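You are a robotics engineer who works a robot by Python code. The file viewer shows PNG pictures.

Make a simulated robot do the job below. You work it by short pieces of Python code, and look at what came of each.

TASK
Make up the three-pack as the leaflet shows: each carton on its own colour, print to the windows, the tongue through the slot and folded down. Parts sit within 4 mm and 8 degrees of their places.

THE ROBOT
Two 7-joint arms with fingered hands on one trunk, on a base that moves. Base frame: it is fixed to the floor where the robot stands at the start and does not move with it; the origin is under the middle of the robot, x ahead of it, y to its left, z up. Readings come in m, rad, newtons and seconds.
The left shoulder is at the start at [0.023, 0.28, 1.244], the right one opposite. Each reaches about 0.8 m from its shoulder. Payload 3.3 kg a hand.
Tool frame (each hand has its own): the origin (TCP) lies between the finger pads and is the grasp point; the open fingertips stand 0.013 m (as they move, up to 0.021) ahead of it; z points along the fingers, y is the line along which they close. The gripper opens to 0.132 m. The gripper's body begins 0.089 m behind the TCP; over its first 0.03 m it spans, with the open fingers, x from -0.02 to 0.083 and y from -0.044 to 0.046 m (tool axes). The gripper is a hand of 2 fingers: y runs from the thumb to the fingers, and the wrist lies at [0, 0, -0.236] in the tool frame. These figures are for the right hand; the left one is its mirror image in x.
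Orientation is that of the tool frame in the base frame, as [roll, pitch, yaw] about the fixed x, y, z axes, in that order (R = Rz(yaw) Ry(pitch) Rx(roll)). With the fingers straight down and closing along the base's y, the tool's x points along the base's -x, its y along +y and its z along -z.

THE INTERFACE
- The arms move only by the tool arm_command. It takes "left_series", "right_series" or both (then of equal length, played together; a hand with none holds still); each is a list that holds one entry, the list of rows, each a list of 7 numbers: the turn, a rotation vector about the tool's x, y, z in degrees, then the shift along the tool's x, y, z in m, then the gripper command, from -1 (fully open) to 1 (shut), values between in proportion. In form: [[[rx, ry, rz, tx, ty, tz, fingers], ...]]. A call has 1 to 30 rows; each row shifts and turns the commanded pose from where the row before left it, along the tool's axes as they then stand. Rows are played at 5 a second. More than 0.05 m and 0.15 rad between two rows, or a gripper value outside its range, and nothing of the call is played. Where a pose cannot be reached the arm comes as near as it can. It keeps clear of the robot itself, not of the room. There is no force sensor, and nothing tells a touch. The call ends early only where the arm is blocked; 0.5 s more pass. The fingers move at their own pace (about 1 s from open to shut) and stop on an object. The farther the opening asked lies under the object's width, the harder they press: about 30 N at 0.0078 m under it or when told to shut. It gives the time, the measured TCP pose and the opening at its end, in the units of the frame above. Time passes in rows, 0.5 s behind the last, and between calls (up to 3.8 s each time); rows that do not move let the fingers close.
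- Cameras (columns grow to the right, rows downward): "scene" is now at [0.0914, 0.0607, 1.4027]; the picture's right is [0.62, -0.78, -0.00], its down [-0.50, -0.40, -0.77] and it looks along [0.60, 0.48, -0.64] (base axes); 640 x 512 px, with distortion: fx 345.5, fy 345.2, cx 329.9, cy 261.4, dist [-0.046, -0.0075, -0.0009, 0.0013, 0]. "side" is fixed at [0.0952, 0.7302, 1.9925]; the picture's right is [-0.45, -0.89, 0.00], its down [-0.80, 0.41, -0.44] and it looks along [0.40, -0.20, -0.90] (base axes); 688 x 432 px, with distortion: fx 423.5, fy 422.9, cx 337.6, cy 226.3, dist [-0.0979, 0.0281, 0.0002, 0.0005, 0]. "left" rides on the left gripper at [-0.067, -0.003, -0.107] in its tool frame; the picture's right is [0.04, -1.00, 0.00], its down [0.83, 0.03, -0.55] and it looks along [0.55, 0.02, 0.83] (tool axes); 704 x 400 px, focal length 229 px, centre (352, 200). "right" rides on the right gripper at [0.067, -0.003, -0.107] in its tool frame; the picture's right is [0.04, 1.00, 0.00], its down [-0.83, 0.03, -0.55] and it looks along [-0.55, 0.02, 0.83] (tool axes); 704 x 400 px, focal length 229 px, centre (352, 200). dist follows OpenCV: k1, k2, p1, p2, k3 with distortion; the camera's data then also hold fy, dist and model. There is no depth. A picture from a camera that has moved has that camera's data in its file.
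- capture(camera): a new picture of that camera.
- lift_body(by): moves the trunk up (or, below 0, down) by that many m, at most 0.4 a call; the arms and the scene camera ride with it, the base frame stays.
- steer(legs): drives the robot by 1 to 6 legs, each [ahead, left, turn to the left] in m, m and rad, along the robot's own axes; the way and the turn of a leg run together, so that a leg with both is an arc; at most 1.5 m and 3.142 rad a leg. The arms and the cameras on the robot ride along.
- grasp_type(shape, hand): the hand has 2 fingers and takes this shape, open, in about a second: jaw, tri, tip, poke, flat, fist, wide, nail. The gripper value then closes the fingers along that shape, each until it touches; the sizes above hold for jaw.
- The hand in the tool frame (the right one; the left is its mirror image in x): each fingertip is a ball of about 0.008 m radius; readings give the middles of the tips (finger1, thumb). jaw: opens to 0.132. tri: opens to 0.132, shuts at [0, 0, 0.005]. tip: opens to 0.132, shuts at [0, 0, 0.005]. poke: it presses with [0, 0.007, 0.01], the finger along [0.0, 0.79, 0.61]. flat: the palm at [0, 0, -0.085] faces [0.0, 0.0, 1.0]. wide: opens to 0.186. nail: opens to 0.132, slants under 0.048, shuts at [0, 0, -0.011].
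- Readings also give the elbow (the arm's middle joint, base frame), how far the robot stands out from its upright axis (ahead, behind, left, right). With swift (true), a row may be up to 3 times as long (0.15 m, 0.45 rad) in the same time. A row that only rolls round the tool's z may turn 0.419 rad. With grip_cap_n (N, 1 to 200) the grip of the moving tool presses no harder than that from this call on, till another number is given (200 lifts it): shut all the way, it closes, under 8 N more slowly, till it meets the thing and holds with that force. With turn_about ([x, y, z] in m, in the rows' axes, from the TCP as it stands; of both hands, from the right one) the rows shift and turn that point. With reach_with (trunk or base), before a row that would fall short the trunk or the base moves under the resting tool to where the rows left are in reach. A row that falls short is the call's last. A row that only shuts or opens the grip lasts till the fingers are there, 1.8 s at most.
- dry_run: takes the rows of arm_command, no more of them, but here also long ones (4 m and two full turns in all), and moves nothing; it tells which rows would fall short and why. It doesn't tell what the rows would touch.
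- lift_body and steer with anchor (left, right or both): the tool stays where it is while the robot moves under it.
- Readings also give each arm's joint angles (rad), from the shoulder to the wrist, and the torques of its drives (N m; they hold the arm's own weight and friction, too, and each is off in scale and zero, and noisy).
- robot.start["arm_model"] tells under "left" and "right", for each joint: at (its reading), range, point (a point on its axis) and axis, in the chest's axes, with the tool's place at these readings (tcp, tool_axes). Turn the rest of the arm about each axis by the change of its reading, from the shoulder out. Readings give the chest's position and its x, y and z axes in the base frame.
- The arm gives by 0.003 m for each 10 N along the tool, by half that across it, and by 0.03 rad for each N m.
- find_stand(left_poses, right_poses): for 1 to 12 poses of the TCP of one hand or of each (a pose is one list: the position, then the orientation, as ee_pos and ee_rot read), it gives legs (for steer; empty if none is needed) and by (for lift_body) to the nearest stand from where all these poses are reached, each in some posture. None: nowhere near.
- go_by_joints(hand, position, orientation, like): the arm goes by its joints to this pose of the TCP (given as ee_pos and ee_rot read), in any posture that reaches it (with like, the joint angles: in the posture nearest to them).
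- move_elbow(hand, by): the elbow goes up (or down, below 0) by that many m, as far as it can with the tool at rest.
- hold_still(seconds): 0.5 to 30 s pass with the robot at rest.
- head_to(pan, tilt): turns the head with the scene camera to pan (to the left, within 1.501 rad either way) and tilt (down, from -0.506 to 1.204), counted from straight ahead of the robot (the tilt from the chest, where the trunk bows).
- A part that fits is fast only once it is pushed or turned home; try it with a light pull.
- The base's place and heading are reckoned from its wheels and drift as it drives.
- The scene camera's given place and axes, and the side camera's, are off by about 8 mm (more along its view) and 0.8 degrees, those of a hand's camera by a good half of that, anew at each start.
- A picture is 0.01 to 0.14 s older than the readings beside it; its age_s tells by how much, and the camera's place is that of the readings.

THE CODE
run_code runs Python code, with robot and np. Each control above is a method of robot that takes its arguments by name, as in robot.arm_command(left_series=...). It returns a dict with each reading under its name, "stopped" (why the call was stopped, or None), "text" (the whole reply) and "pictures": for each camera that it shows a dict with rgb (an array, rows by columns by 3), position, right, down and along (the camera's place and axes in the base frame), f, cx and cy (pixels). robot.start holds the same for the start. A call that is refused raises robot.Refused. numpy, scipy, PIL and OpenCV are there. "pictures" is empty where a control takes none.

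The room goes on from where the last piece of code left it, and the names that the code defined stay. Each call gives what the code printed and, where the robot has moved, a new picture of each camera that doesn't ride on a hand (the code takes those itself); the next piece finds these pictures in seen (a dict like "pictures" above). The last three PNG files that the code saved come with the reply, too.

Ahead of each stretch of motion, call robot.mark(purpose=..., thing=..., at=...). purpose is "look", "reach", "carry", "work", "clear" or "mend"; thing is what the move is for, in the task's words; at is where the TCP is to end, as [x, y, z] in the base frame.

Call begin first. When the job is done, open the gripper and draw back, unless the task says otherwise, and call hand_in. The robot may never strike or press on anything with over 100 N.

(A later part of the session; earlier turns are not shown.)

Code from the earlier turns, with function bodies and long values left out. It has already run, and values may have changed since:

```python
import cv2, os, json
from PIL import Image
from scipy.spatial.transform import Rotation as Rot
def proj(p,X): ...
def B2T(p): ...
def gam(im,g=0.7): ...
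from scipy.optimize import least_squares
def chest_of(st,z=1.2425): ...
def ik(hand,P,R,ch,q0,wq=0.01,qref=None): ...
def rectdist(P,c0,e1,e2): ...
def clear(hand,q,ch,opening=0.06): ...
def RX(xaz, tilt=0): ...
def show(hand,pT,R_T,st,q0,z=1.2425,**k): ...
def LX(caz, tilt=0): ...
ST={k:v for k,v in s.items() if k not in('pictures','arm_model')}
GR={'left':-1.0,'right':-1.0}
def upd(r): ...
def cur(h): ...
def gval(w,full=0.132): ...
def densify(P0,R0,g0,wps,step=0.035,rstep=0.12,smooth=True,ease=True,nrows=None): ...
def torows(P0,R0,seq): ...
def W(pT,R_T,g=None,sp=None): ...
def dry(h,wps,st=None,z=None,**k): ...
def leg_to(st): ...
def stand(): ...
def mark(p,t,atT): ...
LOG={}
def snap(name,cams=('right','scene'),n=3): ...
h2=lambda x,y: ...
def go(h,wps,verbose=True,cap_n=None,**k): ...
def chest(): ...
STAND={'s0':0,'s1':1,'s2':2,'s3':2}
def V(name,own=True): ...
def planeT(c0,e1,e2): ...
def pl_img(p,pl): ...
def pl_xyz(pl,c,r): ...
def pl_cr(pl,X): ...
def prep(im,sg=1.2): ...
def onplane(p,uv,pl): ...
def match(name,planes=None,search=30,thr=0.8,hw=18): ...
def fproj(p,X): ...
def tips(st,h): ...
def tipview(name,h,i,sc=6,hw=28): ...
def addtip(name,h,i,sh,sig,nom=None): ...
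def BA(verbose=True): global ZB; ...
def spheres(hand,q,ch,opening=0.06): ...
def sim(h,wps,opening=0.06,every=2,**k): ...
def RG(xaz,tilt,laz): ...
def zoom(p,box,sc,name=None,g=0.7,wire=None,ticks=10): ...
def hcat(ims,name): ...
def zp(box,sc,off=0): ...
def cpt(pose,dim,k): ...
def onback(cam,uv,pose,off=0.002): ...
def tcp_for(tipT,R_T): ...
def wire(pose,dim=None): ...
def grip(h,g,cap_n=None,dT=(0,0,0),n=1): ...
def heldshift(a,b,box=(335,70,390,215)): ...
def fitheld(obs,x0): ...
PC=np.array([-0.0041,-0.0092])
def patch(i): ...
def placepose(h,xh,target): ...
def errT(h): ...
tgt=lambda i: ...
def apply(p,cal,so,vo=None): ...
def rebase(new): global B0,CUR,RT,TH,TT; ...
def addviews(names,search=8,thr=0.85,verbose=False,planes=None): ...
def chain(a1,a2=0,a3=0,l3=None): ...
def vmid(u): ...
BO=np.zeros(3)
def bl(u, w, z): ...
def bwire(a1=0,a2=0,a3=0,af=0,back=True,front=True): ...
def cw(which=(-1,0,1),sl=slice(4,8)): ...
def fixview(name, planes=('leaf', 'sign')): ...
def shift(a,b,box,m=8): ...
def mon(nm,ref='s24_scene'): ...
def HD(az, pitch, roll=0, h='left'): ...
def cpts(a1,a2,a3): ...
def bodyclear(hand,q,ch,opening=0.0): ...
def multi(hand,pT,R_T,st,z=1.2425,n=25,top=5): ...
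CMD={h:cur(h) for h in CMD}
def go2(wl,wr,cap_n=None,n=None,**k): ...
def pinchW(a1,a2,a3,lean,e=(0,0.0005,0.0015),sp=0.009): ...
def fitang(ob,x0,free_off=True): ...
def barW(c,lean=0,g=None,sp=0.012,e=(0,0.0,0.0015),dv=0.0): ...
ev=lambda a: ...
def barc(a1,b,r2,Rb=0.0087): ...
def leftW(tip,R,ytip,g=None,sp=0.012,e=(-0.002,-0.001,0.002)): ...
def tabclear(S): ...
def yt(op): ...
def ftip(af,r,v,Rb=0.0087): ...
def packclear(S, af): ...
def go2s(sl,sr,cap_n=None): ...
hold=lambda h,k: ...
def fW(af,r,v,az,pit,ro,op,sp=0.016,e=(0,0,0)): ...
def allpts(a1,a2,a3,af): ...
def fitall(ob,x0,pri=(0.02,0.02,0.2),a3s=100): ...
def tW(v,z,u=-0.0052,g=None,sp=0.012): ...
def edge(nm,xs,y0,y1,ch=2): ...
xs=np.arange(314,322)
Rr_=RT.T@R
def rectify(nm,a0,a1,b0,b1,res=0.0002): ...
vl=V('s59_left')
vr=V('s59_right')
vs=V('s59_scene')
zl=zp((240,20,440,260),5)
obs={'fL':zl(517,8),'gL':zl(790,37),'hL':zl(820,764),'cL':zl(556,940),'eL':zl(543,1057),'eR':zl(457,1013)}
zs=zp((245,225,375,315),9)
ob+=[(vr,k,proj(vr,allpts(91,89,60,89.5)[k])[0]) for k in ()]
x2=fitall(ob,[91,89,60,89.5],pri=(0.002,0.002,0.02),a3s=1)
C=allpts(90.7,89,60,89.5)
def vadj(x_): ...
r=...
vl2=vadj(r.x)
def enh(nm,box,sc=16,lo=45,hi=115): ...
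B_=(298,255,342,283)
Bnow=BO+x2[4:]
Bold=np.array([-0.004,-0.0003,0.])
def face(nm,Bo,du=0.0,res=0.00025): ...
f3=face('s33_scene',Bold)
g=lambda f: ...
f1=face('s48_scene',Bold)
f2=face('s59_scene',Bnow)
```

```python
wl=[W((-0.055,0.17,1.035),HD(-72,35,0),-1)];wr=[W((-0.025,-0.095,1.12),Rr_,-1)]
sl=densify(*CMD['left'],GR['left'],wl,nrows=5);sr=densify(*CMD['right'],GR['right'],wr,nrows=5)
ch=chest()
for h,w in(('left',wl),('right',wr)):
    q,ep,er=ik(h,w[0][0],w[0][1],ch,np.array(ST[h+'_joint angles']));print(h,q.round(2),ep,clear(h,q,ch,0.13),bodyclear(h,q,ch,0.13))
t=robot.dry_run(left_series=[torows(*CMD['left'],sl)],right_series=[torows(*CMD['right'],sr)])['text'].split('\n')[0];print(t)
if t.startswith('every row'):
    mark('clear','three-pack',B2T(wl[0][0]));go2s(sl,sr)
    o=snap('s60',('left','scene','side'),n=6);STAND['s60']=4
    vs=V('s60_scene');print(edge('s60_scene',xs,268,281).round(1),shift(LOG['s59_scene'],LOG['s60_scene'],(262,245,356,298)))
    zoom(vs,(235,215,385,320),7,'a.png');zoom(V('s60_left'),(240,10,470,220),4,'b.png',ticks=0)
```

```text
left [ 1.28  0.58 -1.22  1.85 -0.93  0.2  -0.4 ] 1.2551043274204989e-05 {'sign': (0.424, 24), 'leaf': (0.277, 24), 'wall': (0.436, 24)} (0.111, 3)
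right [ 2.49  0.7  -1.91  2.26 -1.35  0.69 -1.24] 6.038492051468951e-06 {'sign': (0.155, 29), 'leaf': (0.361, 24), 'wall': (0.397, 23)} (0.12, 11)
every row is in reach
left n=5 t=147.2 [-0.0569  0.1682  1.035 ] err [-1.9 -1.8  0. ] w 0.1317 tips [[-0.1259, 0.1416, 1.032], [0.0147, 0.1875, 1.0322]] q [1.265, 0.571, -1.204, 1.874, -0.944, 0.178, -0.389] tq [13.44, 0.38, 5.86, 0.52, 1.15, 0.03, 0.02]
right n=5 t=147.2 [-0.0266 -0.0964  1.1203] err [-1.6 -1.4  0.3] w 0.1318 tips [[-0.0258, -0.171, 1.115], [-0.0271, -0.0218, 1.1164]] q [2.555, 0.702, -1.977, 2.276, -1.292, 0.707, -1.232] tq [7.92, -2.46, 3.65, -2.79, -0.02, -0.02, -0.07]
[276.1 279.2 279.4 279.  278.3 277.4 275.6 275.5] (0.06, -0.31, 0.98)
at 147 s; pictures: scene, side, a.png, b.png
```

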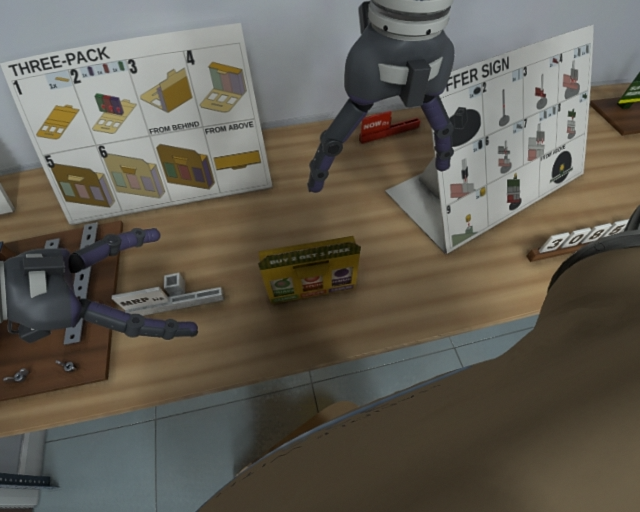

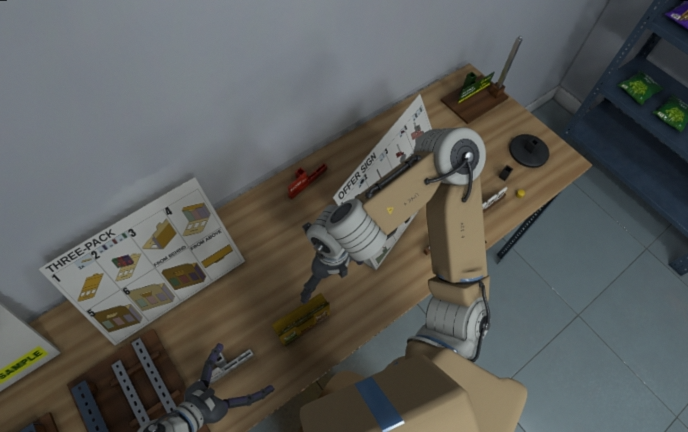

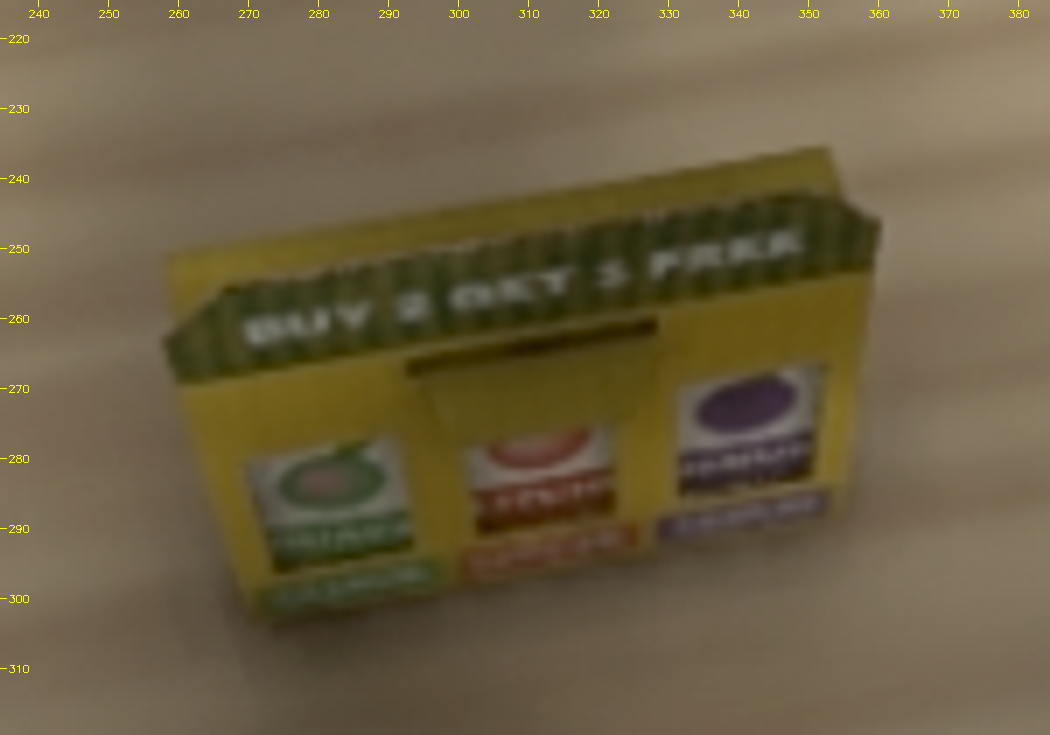

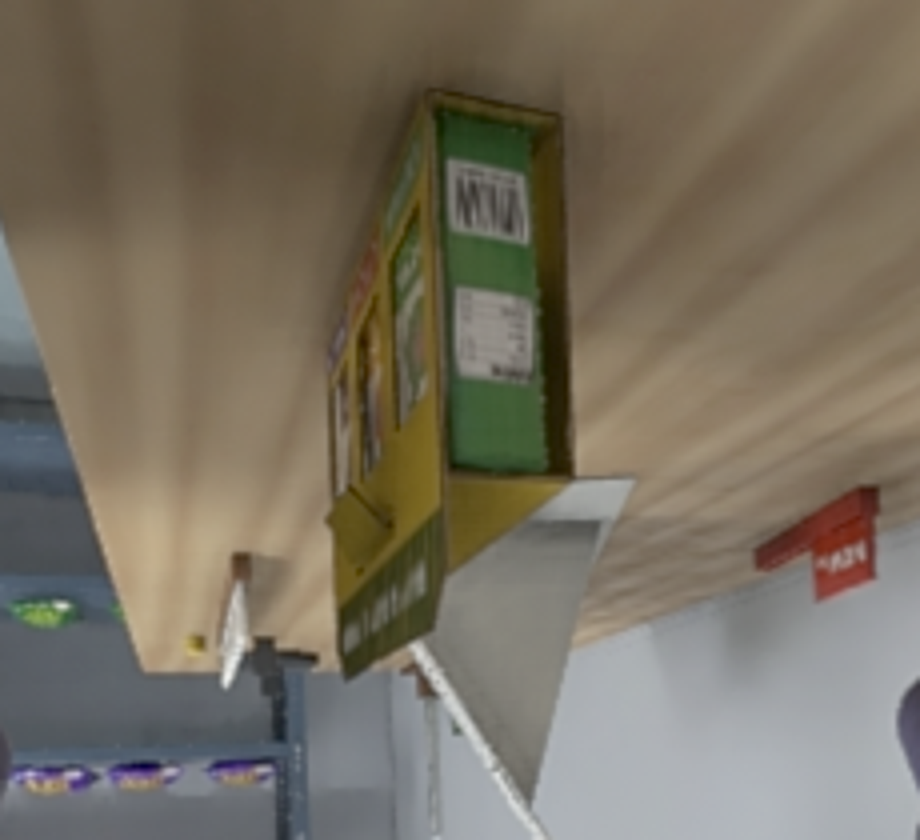

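Request:
hand_in()

```text
Handed in.
```

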